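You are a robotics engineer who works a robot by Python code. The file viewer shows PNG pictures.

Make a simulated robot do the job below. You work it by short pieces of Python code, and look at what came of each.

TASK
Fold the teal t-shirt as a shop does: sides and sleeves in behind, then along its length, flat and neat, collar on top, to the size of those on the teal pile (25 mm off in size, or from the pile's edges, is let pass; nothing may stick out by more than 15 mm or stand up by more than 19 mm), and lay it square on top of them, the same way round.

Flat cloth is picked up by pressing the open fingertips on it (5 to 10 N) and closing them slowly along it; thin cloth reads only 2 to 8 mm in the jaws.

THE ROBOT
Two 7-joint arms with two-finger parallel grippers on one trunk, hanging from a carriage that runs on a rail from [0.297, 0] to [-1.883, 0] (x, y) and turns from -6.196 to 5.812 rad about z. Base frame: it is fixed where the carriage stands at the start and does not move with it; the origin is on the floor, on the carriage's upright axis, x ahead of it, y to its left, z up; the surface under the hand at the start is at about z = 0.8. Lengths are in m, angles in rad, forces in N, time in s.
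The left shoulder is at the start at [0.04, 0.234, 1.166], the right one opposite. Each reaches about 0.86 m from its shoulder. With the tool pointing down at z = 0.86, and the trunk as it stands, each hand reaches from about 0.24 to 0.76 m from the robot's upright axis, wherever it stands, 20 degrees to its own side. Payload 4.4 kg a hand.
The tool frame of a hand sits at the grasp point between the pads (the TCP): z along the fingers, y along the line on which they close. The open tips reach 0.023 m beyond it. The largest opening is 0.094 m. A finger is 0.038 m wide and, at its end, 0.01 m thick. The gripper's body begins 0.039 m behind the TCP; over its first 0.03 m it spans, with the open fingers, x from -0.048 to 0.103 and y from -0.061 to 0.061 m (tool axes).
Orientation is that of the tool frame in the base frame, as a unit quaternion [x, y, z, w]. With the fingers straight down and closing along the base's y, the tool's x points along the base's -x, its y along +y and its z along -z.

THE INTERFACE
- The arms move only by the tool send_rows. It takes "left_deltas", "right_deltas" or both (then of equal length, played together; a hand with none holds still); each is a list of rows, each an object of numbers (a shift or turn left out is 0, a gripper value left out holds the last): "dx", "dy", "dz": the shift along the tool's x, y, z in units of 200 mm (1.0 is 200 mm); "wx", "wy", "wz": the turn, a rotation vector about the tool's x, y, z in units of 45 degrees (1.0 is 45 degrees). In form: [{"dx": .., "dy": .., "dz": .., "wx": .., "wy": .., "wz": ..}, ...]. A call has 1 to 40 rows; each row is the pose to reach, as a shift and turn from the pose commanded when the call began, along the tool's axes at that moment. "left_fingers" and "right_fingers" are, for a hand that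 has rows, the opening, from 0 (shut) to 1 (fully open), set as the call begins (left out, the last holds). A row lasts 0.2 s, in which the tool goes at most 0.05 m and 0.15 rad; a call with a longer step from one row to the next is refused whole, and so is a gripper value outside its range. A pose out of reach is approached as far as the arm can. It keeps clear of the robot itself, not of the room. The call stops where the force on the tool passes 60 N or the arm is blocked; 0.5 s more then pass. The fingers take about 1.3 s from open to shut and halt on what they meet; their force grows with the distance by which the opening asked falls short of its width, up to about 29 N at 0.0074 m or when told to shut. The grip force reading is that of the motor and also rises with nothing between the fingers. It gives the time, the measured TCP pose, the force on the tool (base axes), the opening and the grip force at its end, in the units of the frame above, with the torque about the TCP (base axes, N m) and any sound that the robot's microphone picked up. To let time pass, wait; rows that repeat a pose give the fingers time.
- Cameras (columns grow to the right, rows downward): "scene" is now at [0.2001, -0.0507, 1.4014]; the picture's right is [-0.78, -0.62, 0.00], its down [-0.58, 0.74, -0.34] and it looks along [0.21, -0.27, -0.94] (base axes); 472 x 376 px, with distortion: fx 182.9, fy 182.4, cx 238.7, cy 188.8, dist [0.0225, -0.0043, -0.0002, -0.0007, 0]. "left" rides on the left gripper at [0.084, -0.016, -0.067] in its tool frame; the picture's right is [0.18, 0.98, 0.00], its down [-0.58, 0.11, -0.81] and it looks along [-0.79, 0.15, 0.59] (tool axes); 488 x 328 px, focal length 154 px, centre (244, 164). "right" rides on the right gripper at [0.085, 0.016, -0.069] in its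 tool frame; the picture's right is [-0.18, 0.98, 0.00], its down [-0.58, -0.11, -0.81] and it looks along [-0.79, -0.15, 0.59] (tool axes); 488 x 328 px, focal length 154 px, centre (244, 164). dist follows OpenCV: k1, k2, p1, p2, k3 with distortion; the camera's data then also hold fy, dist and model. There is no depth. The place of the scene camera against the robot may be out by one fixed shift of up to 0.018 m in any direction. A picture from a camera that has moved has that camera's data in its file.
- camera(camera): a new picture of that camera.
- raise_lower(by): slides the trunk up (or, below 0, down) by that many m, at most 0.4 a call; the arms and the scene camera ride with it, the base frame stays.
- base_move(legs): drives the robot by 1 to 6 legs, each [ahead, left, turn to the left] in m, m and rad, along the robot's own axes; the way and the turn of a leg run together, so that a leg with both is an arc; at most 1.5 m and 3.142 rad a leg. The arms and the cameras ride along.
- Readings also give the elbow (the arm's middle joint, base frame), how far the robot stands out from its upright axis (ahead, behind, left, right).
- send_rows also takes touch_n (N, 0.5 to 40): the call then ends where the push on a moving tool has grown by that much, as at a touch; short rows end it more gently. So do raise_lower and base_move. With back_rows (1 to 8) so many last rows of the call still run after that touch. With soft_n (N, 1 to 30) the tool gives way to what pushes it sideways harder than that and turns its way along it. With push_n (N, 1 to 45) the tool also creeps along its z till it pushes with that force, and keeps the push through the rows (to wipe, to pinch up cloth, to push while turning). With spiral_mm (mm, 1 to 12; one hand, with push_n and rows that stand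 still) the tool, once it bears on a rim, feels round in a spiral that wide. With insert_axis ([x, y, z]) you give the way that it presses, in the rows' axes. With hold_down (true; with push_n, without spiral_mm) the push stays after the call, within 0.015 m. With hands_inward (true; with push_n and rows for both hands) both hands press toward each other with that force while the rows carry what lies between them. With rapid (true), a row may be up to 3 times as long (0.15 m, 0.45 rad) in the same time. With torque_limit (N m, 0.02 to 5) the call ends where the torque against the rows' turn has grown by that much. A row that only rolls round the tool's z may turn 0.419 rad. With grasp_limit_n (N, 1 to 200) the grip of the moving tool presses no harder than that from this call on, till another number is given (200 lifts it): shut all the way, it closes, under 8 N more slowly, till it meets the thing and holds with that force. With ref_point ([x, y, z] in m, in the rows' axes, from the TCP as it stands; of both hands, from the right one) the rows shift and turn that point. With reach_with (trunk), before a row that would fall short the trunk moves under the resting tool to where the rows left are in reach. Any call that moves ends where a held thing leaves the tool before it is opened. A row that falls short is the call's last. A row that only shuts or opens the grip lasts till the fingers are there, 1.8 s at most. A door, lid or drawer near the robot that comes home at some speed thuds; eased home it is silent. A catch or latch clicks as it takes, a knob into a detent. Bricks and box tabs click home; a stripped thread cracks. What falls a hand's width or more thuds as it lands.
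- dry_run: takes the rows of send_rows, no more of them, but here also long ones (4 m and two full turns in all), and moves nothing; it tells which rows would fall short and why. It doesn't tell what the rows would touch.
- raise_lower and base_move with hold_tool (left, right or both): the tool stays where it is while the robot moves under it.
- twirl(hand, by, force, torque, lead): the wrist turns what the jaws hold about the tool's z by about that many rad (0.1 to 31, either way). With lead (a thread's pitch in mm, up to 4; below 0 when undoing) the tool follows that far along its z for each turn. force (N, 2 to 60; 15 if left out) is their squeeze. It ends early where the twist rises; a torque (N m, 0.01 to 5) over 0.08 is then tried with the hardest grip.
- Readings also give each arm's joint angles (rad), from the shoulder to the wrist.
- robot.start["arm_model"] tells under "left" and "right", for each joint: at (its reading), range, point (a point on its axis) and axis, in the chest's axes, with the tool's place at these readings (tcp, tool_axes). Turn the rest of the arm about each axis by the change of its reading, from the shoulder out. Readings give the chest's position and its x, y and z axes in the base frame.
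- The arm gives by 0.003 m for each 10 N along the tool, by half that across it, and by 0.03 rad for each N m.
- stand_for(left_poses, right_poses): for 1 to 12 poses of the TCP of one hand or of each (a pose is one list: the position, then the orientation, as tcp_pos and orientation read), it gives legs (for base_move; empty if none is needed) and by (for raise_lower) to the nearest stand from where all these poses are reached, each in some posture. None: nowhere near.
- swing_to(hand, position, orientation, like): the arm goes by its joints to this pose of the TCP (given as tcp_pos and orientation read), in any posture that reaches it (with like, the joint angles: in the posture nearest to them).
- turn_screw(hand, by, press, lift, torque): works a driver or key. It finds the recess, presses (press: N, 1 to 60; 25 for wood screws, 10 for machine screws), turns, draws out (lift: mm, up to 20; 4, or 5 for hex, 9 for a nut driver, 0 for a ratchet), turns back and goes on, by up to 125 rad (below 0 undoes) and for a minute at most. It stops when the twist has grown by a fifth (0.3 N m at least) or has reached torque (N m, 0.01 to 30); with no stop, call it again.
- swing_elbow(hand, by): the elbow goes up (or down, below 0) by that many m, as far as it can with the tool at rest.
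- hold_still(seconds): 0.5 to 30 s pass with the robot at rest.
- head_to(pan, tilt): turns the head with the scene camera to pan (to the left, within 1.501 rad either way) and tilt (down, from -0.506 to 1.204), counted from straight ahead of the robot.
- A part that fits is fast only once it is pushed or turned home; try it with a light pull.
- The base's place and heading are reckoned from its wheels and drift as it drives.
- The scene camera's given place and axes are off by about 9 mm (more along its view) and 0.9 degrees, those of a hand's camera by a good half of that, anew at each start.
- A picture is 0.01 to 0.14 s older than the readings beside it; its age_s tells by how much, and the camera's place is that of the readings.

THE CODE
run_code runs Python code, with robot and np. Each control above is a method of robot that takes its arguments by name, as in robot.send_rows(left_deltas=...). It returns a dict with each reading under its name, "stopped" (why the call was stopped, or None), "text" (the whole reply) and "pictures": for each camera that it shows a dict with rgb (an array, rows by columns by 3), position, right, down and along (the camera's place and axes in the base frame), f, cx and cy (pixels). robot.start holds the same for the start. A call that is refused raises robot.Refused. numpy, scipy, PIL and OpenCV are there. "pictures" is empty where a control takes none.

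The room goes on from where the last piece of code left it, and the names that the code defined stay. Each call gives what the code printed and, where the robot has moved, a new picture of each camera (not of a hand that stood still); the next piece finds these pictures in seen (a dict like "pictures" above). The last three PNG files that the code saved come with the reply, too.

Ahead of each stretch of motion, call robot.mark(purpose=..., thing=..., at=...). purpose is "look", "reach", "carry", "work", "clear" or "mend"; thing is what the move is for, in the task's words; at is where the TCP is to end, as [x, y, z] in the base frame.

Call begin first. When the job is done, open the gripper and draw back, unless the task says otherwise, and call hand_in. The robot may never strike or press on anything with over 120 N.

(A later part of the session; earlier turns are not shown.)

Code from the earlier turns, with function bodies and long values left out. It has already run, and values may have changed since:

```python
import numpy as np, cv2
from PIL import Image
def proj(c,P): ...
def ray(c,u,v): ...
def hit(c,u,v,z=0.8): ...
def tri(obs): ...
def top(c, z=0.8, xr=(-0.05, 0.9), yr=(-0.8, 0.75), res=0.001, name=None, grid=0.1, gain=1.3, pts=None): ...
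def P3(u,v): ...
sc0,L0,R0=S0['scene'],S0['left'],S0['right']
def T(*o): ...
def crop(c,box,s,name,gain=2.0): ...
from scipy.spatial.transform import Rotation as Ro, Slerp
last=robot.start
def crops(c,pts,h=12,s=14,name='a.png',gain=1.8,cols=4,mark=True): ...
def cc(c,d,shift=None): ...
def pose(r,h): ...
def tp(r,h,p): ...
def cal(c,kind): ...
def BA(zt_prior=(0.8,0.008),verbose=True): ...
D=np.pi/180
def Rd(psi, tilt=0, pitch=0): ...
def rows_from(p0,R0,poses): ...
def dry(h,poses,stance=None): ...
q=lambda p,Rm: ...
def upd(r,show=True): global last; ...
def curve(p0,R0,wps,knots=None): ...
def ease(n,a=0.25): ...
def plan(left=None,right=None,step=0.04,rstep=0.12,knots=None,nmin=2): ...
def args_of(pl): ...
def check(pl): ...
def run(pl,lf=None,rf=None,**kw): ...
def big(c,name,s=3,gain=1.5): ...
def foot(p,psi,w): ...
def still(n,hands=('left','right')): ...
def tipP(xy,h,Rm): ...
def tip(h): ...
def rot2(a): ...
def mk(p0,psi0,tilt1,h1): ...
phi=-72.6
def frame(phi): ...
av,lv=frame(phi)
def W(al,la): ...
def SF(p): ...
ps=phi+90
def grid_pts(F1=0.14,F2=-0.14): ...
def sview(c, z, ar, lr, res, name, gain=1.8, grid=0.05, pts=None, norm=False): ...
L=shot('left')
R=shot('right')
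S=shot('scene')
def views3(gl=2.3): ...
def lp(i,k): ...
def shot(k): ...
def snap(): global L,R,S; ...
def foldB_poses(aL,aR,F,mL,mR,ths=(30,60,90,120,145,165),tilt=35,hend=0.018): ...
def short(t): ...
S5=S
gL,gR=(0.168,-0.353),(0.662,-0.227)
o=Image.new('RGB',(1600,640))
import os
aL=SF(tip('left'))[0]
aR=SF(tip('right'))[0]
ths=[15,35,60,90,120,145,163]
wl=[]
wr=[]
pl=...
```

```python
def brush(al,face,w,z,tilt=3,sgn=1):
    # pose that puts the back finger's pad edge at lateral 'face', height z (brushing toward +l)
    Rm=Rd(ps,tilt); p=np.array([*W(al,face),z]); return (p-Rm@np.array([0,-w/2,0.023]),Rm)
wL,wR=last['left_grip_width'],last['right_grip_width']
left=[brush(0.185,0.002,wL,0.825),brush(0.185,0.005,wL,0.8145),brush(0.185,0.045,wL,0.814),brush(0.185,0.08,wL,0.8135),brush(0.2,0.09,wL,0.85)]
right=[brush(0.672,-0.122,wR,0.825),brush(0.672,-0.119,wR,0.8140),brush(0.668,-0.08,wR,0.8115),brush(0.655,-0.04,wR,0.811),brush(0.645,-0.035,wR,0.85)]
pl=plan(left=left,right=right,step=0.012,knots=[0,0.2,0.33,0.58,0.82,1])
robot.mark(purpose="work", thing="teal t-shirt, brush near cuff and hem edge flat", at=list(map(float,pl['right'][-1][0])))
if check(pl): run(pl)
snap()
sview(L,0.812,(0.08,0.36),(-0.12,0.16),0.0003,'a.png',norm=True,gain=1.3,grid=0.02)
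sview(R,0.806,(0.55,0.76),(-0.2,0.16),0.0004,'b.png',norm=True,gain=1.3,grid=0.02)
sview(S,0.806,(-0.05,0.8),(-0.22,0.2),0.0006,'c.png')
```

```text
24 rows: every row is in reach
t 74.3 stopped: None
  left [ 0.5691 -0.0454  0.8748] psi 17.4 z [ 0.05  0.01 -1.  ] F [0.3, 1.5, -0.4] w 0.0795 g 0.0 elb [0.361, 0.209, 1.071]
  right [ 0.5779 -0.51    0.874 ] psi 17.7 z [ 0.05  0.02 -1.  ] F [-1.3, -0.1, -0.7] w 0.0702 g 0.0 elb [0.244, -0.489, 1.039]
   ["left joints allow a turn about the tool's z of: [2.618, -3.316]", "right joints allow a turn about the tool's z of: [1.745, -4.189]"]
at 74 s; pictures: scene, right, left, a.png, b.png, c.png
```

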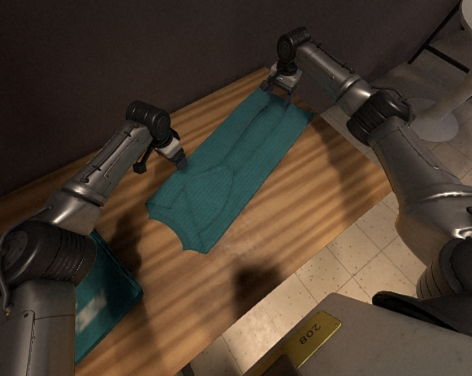

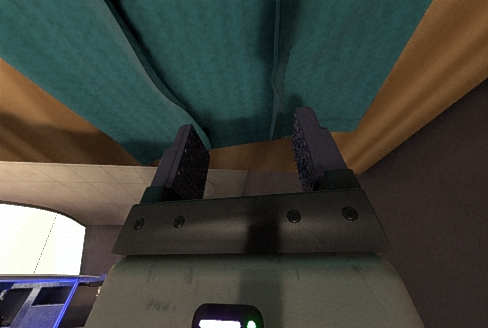

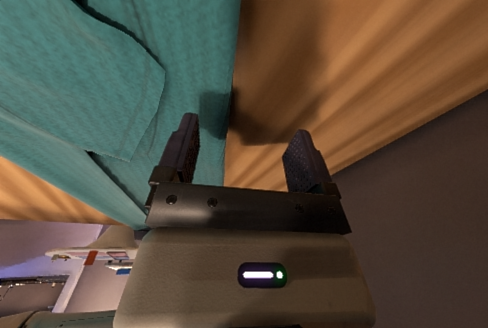

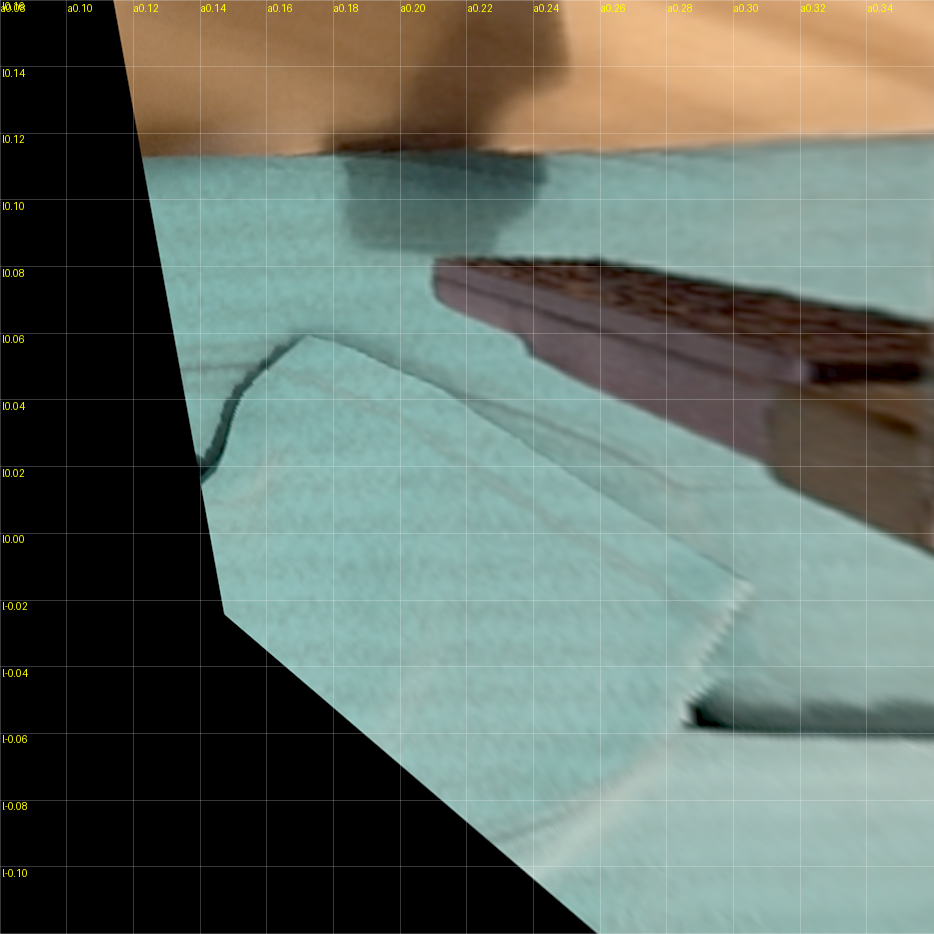

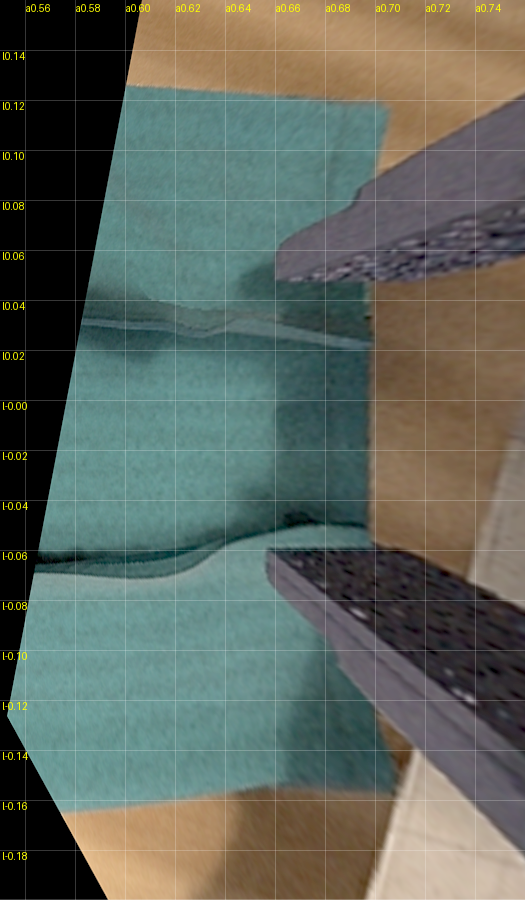

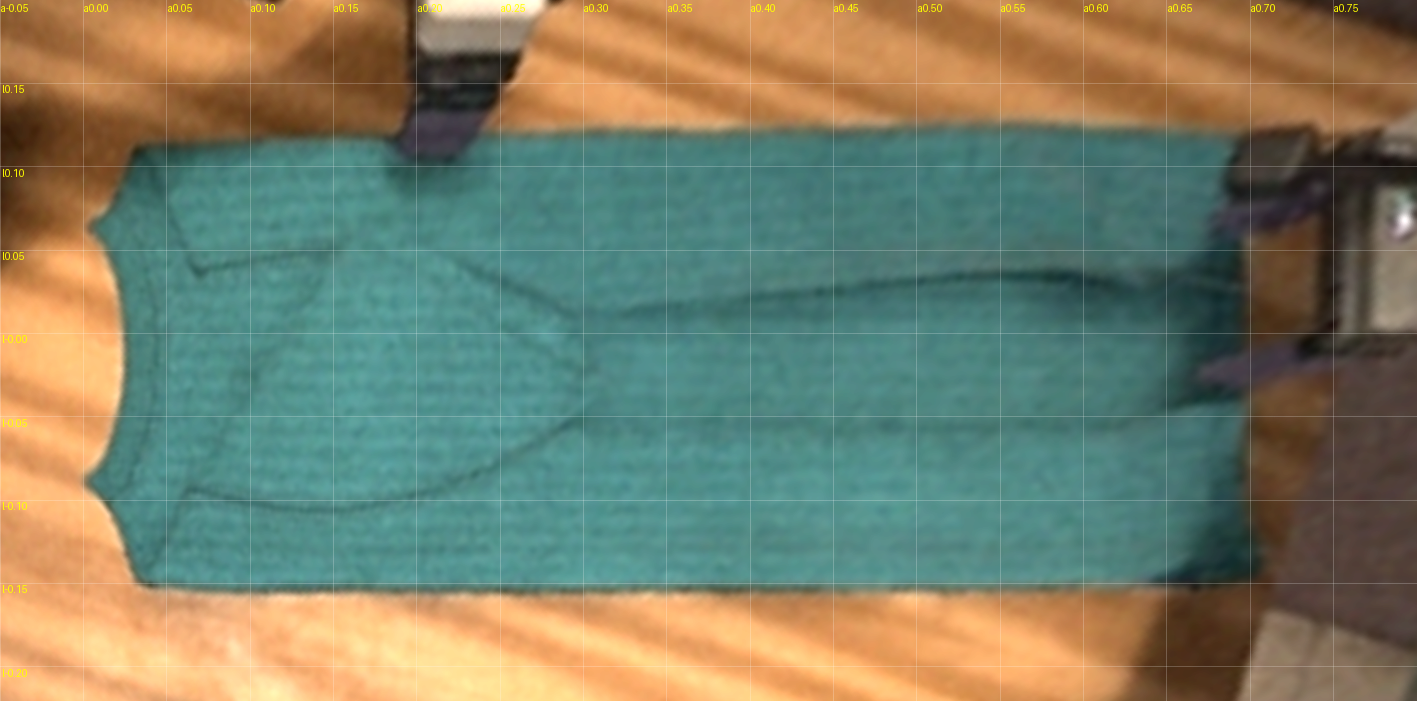

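```python
S6=S
pL,pR=phi,phi+180   # closing along the shirt; cameras on the outer sides
def RL(t,dy=0): return Rd(pL+dy,t)     # t>0: body leans toward the collar (-a)
def RR(t,dy=0): return Rd(pR+dy,-t)
print(RL(30)[:,2],RR(30)[:,2],av,RL(0)[:,0],RR(0)[:,0])
yL,yR=0.078,-0.108
def two(al,h,t=0): return tipP(W(al,yL),h,RL(t)),tipP(W(al,yR),h,RR(t))
def test(seq,stn):
    l=[two(*s)[0] for s in seq]; r=[two(*s)[1] for s in seq]
    print(stn); print('  L',short(dry('left',l,stn))); print('  R',short(dry('right',r,stn)))
for stn in [(0.17,-62),(0.19,-63),(0.2,-60),(0.21,-64)]: test([(0.64,0.06),(0.668,0.005),(0.57,0.1)],stn)
for stn in [(0.1,-45),(0.08,-45),(0.05,-45)]: test([(0.57,0.1),(0.4,0.2),(0.25,0.19,10)],stn)
for stn in [(-0.03,0),(0.0,0),(-0.03,-10)]: test([(0.25,0.19,10),(0.12,0.1,25),(0.08,0.03,34),(0.0,0.02,0)],stn)
print(hit(cal(sc0,'scene'),*P3(1130,245),0.0))
```

```text
[ 0.1495204  -0.47712016 -0.8660254 ] [ 0.1495204  -0.47712016 -0.8660254 ] [ 0.29904079 -0.95424033] [0.95424033 0.29904079 0.        ] [-0.95424033 -0.29904079  0.        ]
(0.17, -62)
  L every row is in reach
  R right  row 1, 2, 3 (row 1: the arm would meet the other arm; short by 0.144 m and 0.733 rad; the last pose is in reach with the trunk moved by -0.2 m)
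(0.19, -63)
  L every row is in reach
  R right  row 1, 2, 3 (row 1: the arm would meet the other arm; short by 0.137 m and 0.698 rad; the last pose is in reach with the trunk moved by -0.2 m)
(0.2, -60)
  L every row is in reach
  R right  row 1, 2, 3 (row 1: the arm would meet the other arm; short by 0.098 m and 0.541 rad; the last pose is in reach with the trunk moved by -0.2 m)
(0.21, -64)
  L every row is in reach
  R right  row 1, 2, 3 (row 1: the arm would meet the other arm; short by 0.131 m and 0.681 rad; the last pose is in reach with the trunk moved by -0.2 m)
(0.1, -45)
  L every row is in reach
  R right  row 1, 2, 3 (row 1: the arm would meet the other arm; short by 0.053 m and 0.279 rad; another posture of the arm reaches the last pose)
(0.08, -45)
  L every row is in reach
  R right  row 1, 2, 3 (row 1: the arm would meet the other arm; short by 0.075 m and 0.401 rad; another posture of the arm reaches the last pose)
(0.05, -45)
  L every row is in reach
  R right  row 1, 2, 3 (row 1: the arm would meet the other arm; short by 0.097 m and 0.489 rad; another posture of the arm reaches the last pose)
(-0.03, 0)
  L every row is in reach
  R every row is in reach
(0.0, 0)
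  L every row is in reach
  R every row is in reach
(-0.03, -10)
  L every row is in reach
  R every row is in reach
[ 0.16030472 -2.2122879   0.        ]
at 74 s; pictures: scene
```

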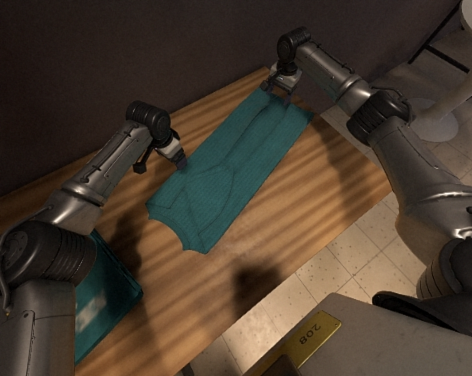

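```python
def stance_now():
    ax=np.array(last['chest axes']); return last['chest position'][0],np.arctan2(ax[0][1],ax[0][0])/D
def to_now(poses,stn):
    x,th=stance_now(); Rz=Ro.from_rotvec([0,0,(th-stn[1])*D]).as_matrix(); dz=stn[2] if len(stn)>2 else 0
    return [(Rz@(np.asarray(p)-[stn[0],0,dz])+[x,0,0],Rz@Rm) for p,Rm in poses]
def dry2(l,r,stn):
    t=robot.dry_run(**args_of({'left':to_now(l,stn),'right':to_now(r,stn)}))['text']
    return t.replace('hand would fall short:','').replace('; with reach_with the robot looks for a place from which the rows are in reach','')
def test(seq,stn): print(stn,dry2([two(*s)[0] for s in seq],[two(*s)[1] for s in seq],stn))
for stn in [(0.17,-62),(0.19,-63),(0.2,-60),(0.21,-64)]: test([(0.64,0.06),(0.668,0.005),(0.57,0.1)],stn)
for stn in [(0.1,-45),(0.08,-45),(0.05,-45),(0.06,-40)]: test([(0.57,0.1),(0.4,0.2),(0.25,0.19,10)],stn)
for stn in [(-0.03,0),(0.0,0),(-0.03,-10)]: test([(0.25,0.19,10),(0.12,0.1,25),(0.08,0.03,34),(0.0,0.02,0)],stn)
```

```text
(0.17, -62) every row is in reach
(0.19, -63) every row is in reach
(0.2, -60) every row is in reach
(0.21, -64) every row is in reach
(0.1, -45) every row is in reach
(0.08, -45) every row is in reach
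(0.05, -45) every row is in reach
(0.06, -40) every row is in reach
(-0.03, 0) every row is in reach
(0.0, 0) every row is in reach
(-0.03, -10) every row is in reach
at 74 s; pictures: scene
```

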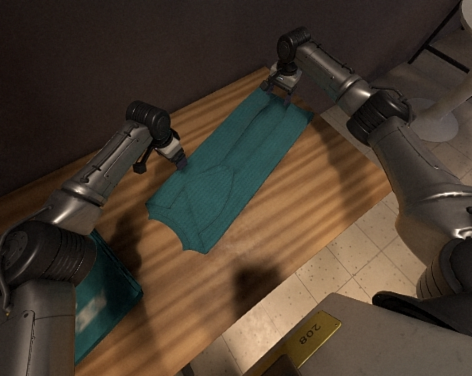

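```python
robot.mark(purpose="reach", thing="teal t-shirt, hem", at=list(map(float,two(0.665,0.05)[0][0])))
dx=0.17-last['chest position'][0]
upd(robot.base_move(legs=[[dx,dx*0.368,-62*D]]))
print(stance_now(),last['robot x, y, heading'],last['chest position'])
upd(robot.head_to(pan=0.15,tilt=1.2),False)
snap()
top(S,0.803,xr=(0,0.85),yr=(-0.75,0.4),name='c.png',pts=[W(al,la) for al in (0,0.35,0.7) for la in (0.12,-0.153)]);
```

```text
t 77.5 stopped: None
  left [ 0.4245 -0.5562  0.8749] psi -43.6 z [ 0.04 -0.04 -1.  ] F [2.1, -0.5, 0.7] w 0.0795 g 0.0 elb [0.5459, -0.251, 1.071]
  right [ 0.0235 -0.7894  0.8745] psi -43.4 z [ 0.04 -0.03 -1.  ] F [-1.3, -1.4, -1.1] w 0.0702 g 0.2 elb [-0.12, -0.487, 1.039]
(0.1684, np.float64(-60.96654400414206)) [0.1648, 0.0008, -1.066] [0.1684, -0.0, 1.1667]
at 79 s; pictures: scene, right, left, c.png
```

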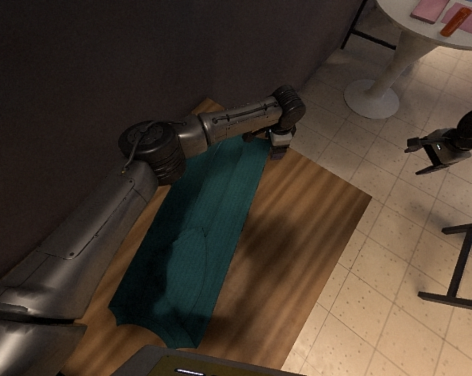

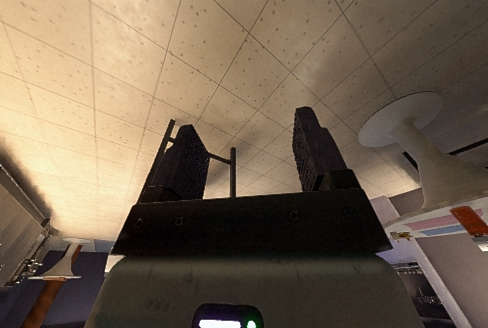

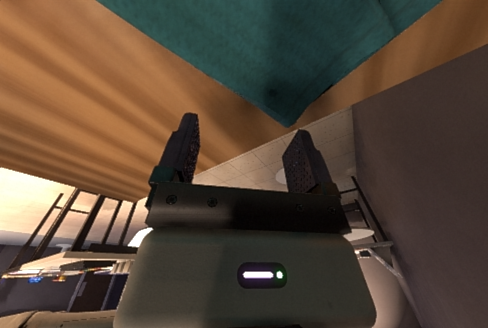

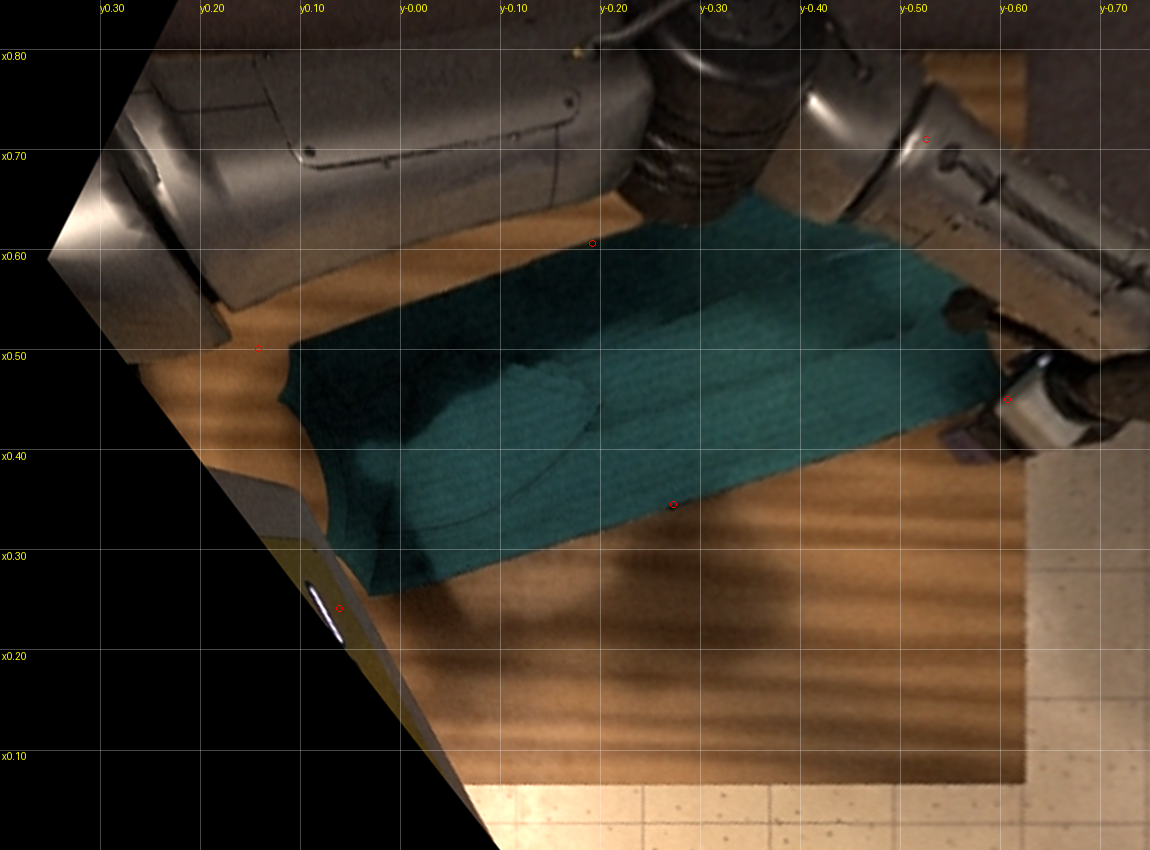

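```python
l,r=two(0.666,0.04)
pl=plan(left=[tipP(W(0.666,yL-0.01),0.055,RL(0)),l,l],right=[((0.27,-0.67,0.89),Rd(35)),((0.44,-0.585,0.88),Rd(93)),r],knots=[0,0.5,0.88,1],rstep=0.145)
if check(pl): run(pl,lf=0.048,rf=0.048)
snap()
sview(L,0.807,(0.56,0.76),(-0.02,0.18),0.00025,'a.png',norm=True,gain=1.3,grid=0.02,pts=foot(W(0.666,yL),pL,0.048))
sview(R,0.807,(0.56,0.76),(-0.2,0.0),0.00025,'b.png',norm=True,gain=1.3,grid=0.02,pts=foot(W(0.666,yR),pL,0.048))
```

```text
26 rows: every row is in reach
t 84.7 stopped: None
  left [ 0.6606 -0.5062  0.8614] psi -72.5 z [ 0.  0. -1.] F [1.2, -0.2, -2.0] w 0.0477 g 0.1 elb [0.646, -0.184, 1.076]
  right [ 0.4829 -0.5615  0.8619] psi 107.2 z [-0. -0. -1.] F [-0.5, -0.8, -1.3] w 0.0483 g 0.1 elb [0.178, -0.446, 1.047]
   ["left joints allow a turn about the tool's z of: [1.745, -4.189]", "right joints allow a turn about the tool's z of: [4.014, -2.443]"]
at 85 s; pictures: scene, right, left, a.png, b.png
```

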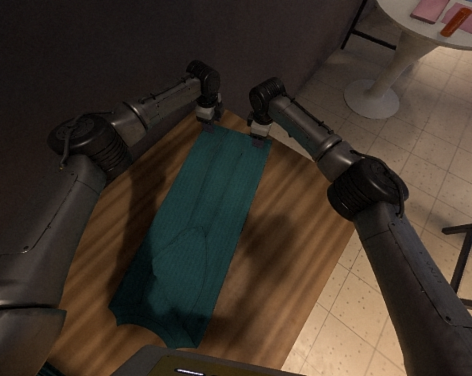

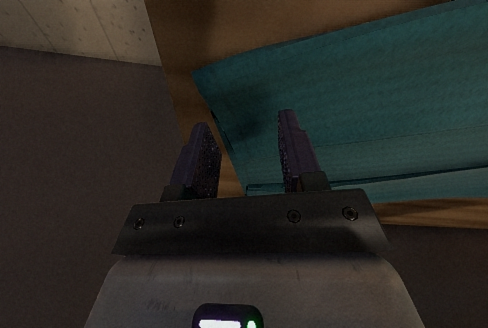

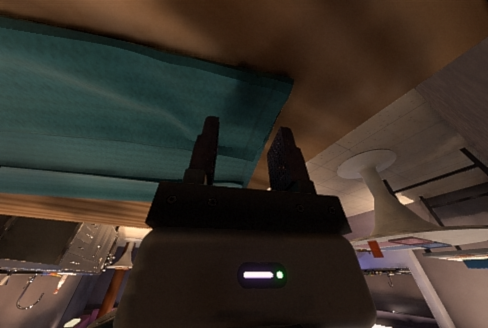

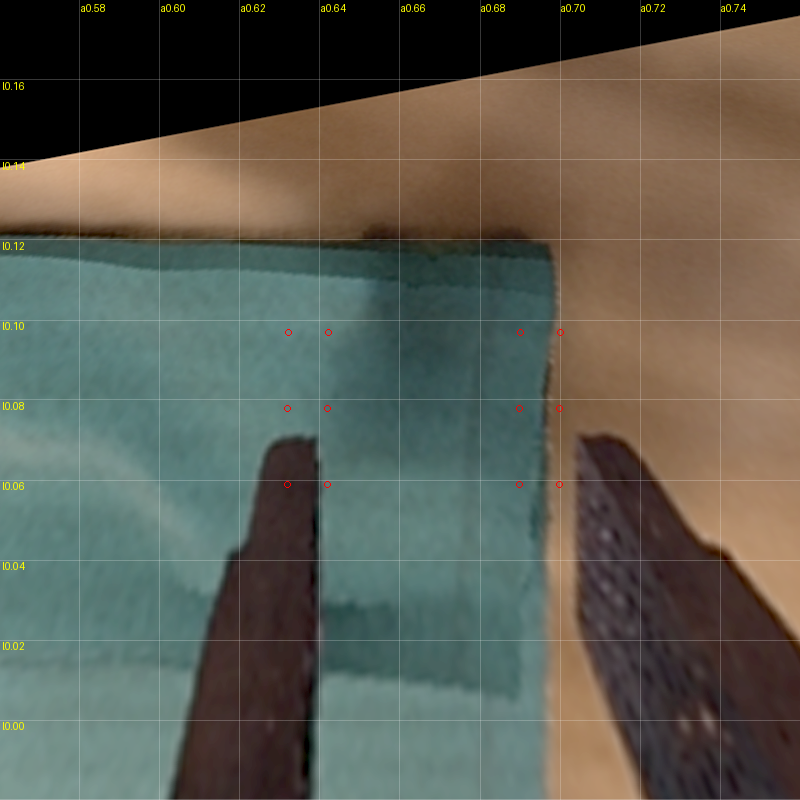

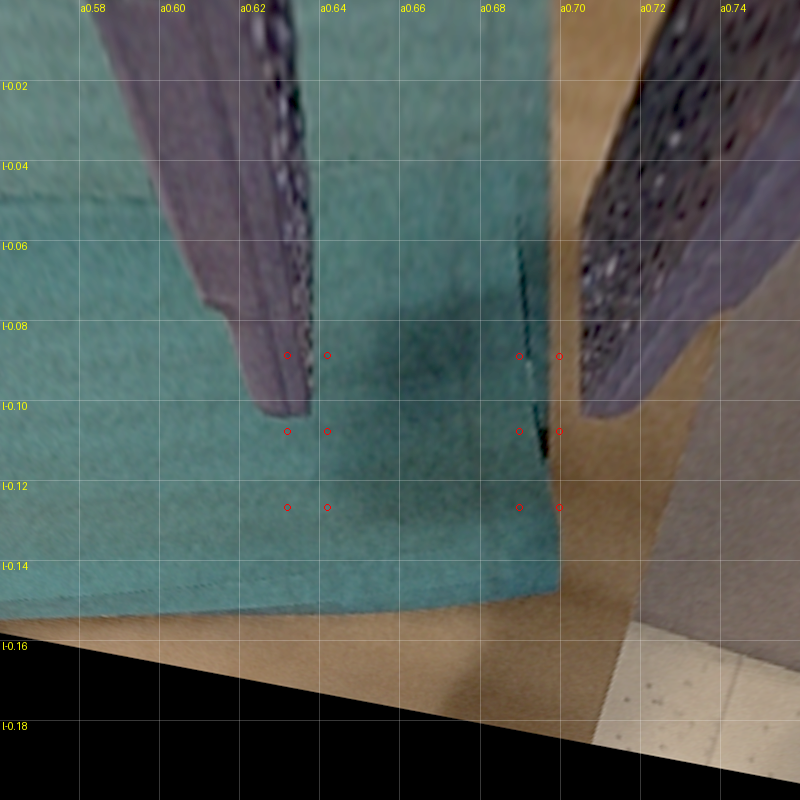

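```python
yL,yR=0.080,-0.111
l,r=two(0.664,0.015)
robot.mark(purpose="reach", thing="teal t-shirt, pinch hem corners", at=list(map(float,l[0])))
run(plan(left=[l],right=[r],step=0.012))
upd(robot.send_rows(**still(6),push_n=7))
print(SF(tip('left')),tip('left')[2],SF(tip('right')),tip('right')[2])
if min(last['left_contact_force'][2],last['right_contact_force'][2])>3.5:
    upd(robot.send_rows(**still(4),push_n=7,left_fingers=0,right_fingers=0,grasp_limit_n=7.5))
snap()
def pair(name='b.png',box=(110,20,370,220),s=3,gain=2.5):
    w,h=(box[2]-box[0])*s,(box[3]-box[1])*s; o=Image.new('RGB',(2*w,h))
    for i,c in enumerate((L,R)):
        im=(255*np.clip(c['rgb']/255*gain/1.6,0,1)**0.65).astype(np.uint8)
        o.paste(Image.fromarray(im).crop(box).resize((w,h),Image.BICUBIC),(w*i,0))
    o.save(name)
pair()
sview(S,0.806,(-0.05,0.8),(-0.22,0.2),0.0006,'c.png')
```

```text
t 85.7 stopped: None
  left [ 0.6621 -0.5036  0.8368] psi -72.5 z [-0. -0. -1.] F [-0.2, -0.1, 1.3] w 0.0477 g 0.1 elb [0.641, -0.183, 1.063]
  right [ 0.4797 -0.5608  0.8354] psi 107.8 z [ 0.  0. -1.] F [-0.3, -0.2, 0.5] w 0.0483 g 0.0 elb [0.177, -0.441, 1.034]
   ["left joints allow a turn about the tool's z of: [1.745, -4.189]", "right joints allow a turn about the tool's z of: [4.014, -2.443]"]
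t 87.1 stopped: None
  left [ 0.6621 -0.5048  0.8282] psi -72.5 z [-0.   -0.01 -1.  ] F [0.4, 2.5, 7.6] w 0.0475 g 0.0 elb [0.638, -0.184, 1.058]
  right [ 0.4802 -0.5615  0.8278] psi 107.8 z [ 0. -0. -1.] F [-3.3, 1.0, 8.4] w 0.0483 g 0.0 elb [0.179, -0.439, 1.031]
   ["left joints allow a turn about the tool's z of: [1.745, -4.363]", "right joints allow a turn about the tool's z of: [3.84, -2.443]"]
[0.66523875 0.07974564] 0.8052005984422489 [ 0.66488509 -0.11059033] 0.8048002299599869
t 91.9 stopped: None
  left [ 0.6623 -0.5049  0.8284] psi -72.9 z [-0.01  0.   -1.  ] F [0.8, 2.8, 6.9] w 0.0138 g 4.6 elb [0.636, -0.186, 1.058]
  right [ 0.4812 -0.5613  0.8278] psi 107.7 z [ 0.  0. -1.] F [-0.5, -0.3, 6.8] w 0.003 g 11.7 elb [0.18, -0.438, 1.031]
   ["left joints allow a turn about the tool's z of: [1.745, -4.363]", "right joints allow a turn about the tool's z of: [3.84, -2.443]"]
at 92 s; pictures: scene, right, left, b.png, c.png
```

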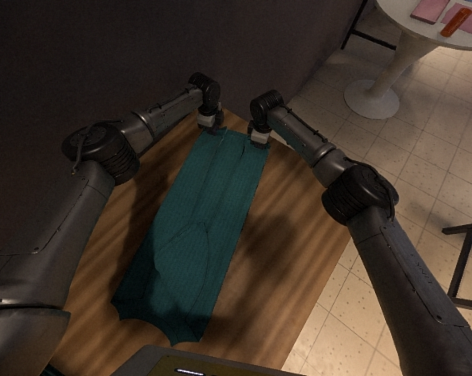

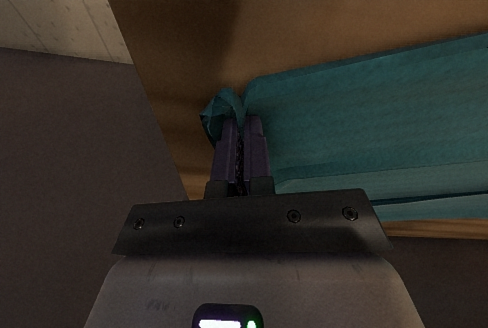

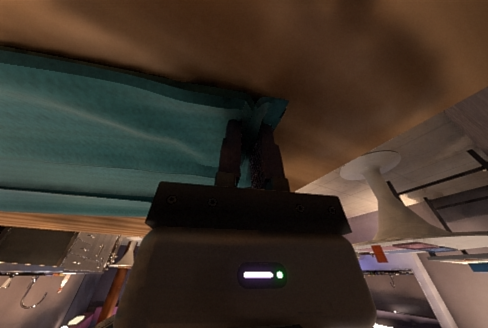

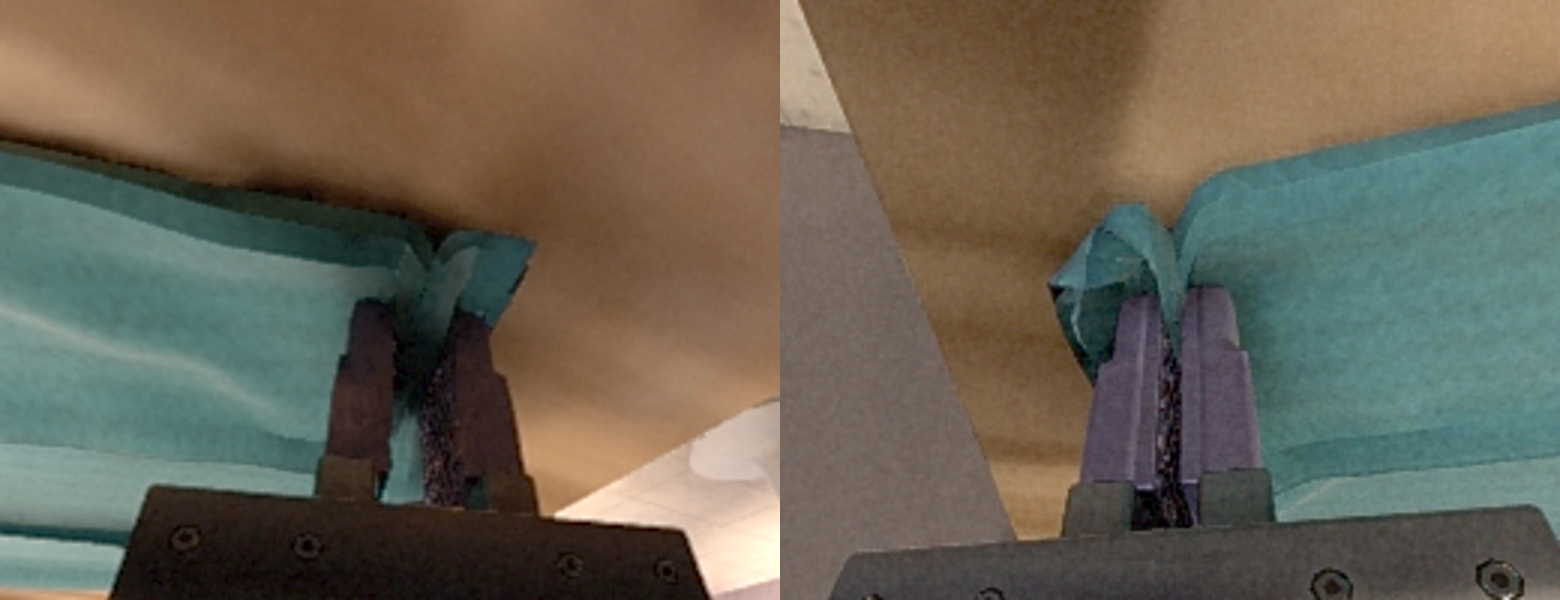

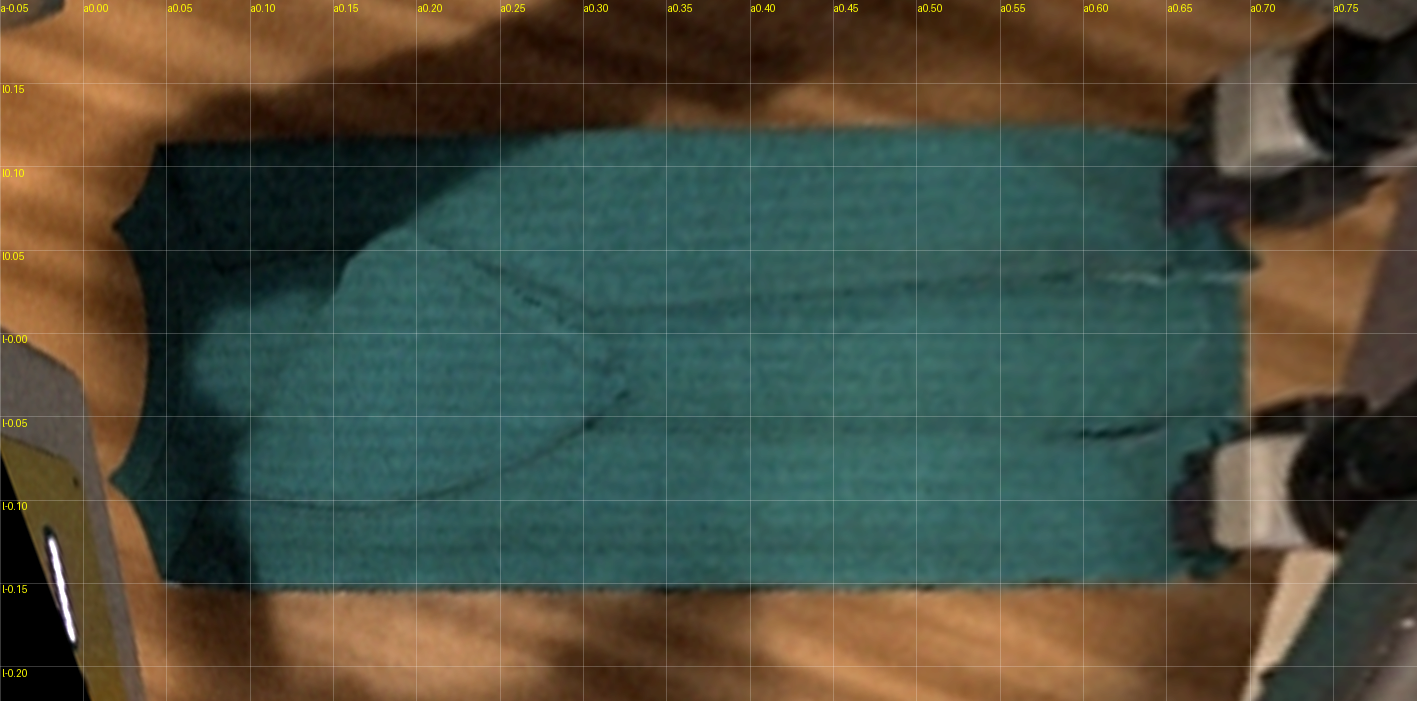

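```python
def zoom(c,box,s,name,gain=2.0,g=0.65):
    im=(255*np.clip(c['rgb']/255*gain,0,1)**g).astype(np.uint8)
    Image.fromarray(im).crop(box).resize(((box[2]-box[0])*s,(box[3]-box[1])*s),Image.BICUBIC).save(name)
def avgshot(k,n=6):
    cs=[robot.camera(camera=k)['pictures'][k] for _ in range(n)]
    c=cal(cs[0],k); c['rgb']=np.mean([x['rgb'].astype(float) for x in cs],0).astype(np.float32); return c
Rq=avgshot('right'); Sq=avgshot('scene')
zoom(Rq,(185,60,295,170),10,'a.png',2.5)
sview(Rq,0.803,(0.62,0.73),(-0.17,-0.06),0.00012,'b.png',norm=True,gain=2,grid=0.01)
zoom(Sq,(195,105,285,165),14,'c.png',2.5)
```

```text
at 92 s; pictures: a.png, b.png, c.png
```

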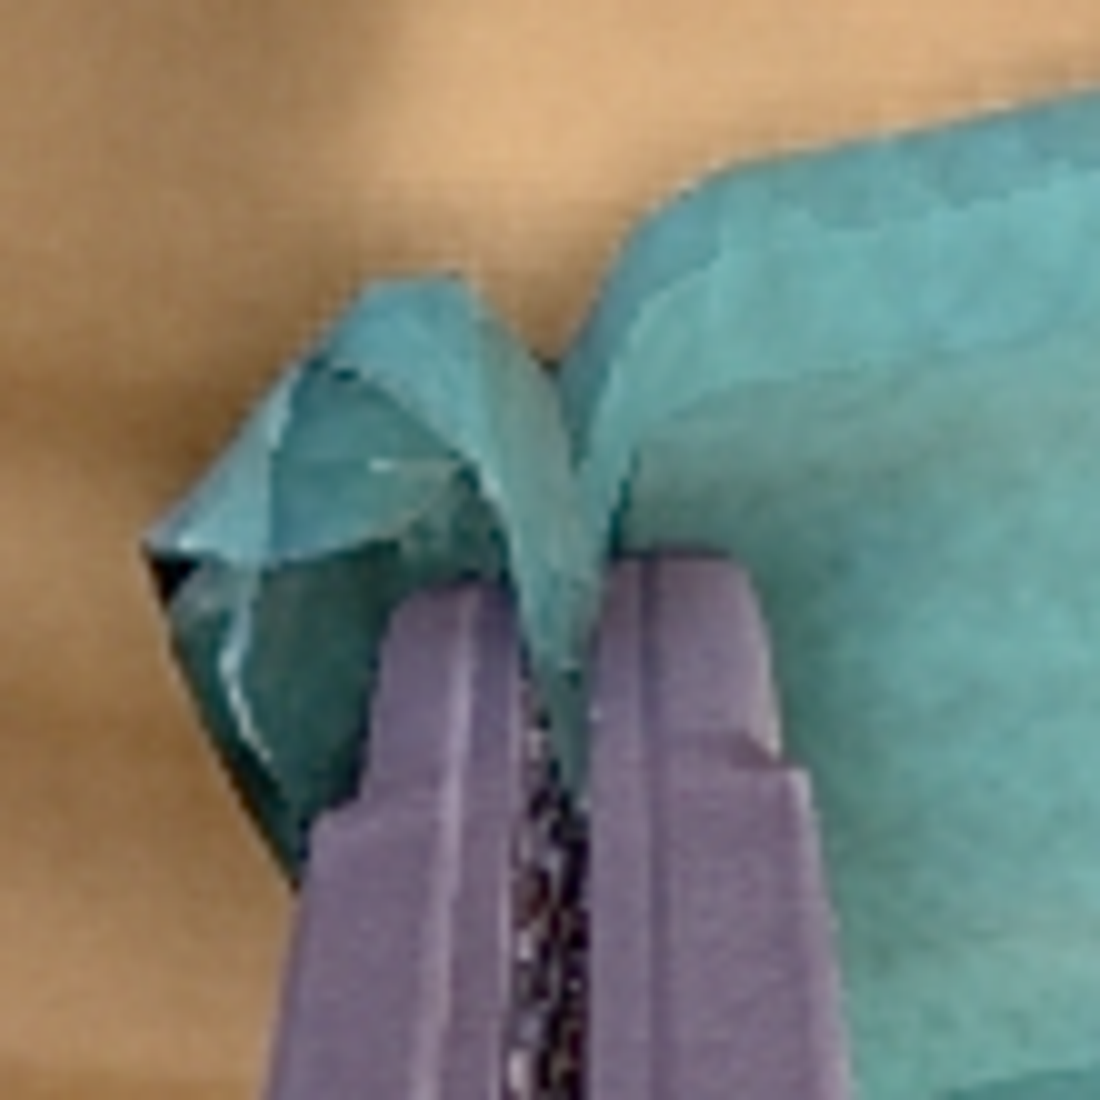

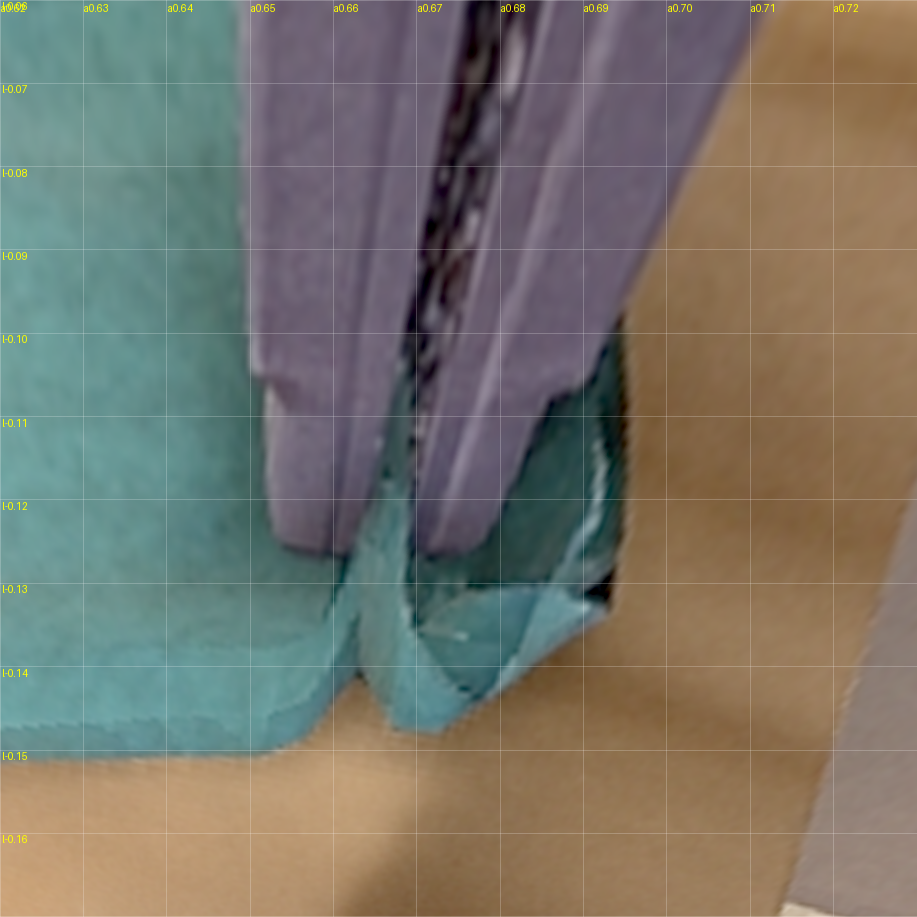

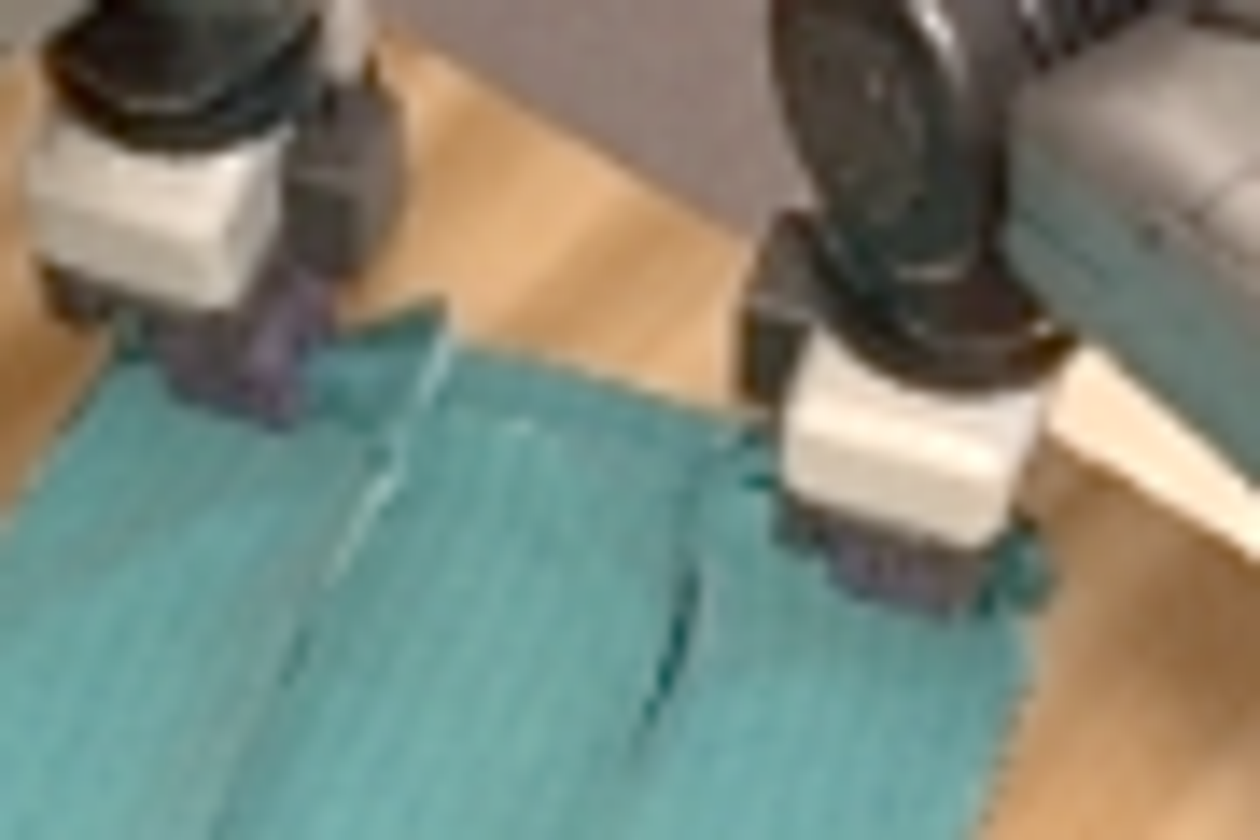

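```python
robot.mark(purpose="mend", thing="teal t-shirt, near hem corner", at=list(map(float,tipP(W(0.688,yR),0.012,RR(-5))[0])))
w=0.054
pl=plan(right=[tipP(W(0.666,yR),0.012,RR(0)),tipP(W(0.661+w/2,yR),0.017,RR(-5))],step=0.006,knots=[0,0.3,1])
print(len(pl['right']))
run(pl,rf=w,grasp_limit_n=200)
print(SF(tip('right')),tip('right')[2])
Rq=avgshot('right',3)
zoom(Rq,(165,50,315,190),8,'a.png',2.5)
sview(Rq,0.804,(0.62,0.75),(-0.17,-0.04),0.00014,'b.png',norm=True,gain=2,grid=0.01,pts=foot(W(0.661+w/2,yR),pL,w))
```

```text
11
t 96.3 stopped: None
  left [ 0.6623 -0.5049  0.8284] psi -72.9 z [-0.01  0.   -1.  ] F [-0.7, 2.7, 7.2] w 0.0138 g 4.4 elb [0.636, -0.186, 1.058]
  right [ 0.4862 -0.5843  0.8356] psi 107.2 z [-0.02  0.08 -1.  ] F [-2.0, -1.1, -0.8] w 0.0544 g 0.0 elb [0.227, -0.413, 1.059]
   ["right joints allow a turn about the tool's z of: [3.84, -2.094]"]
[ 0.68642737 -0.11174361] 0.8126827879957407
at 96 s; pictures: scene, right, a.png, b.png
```

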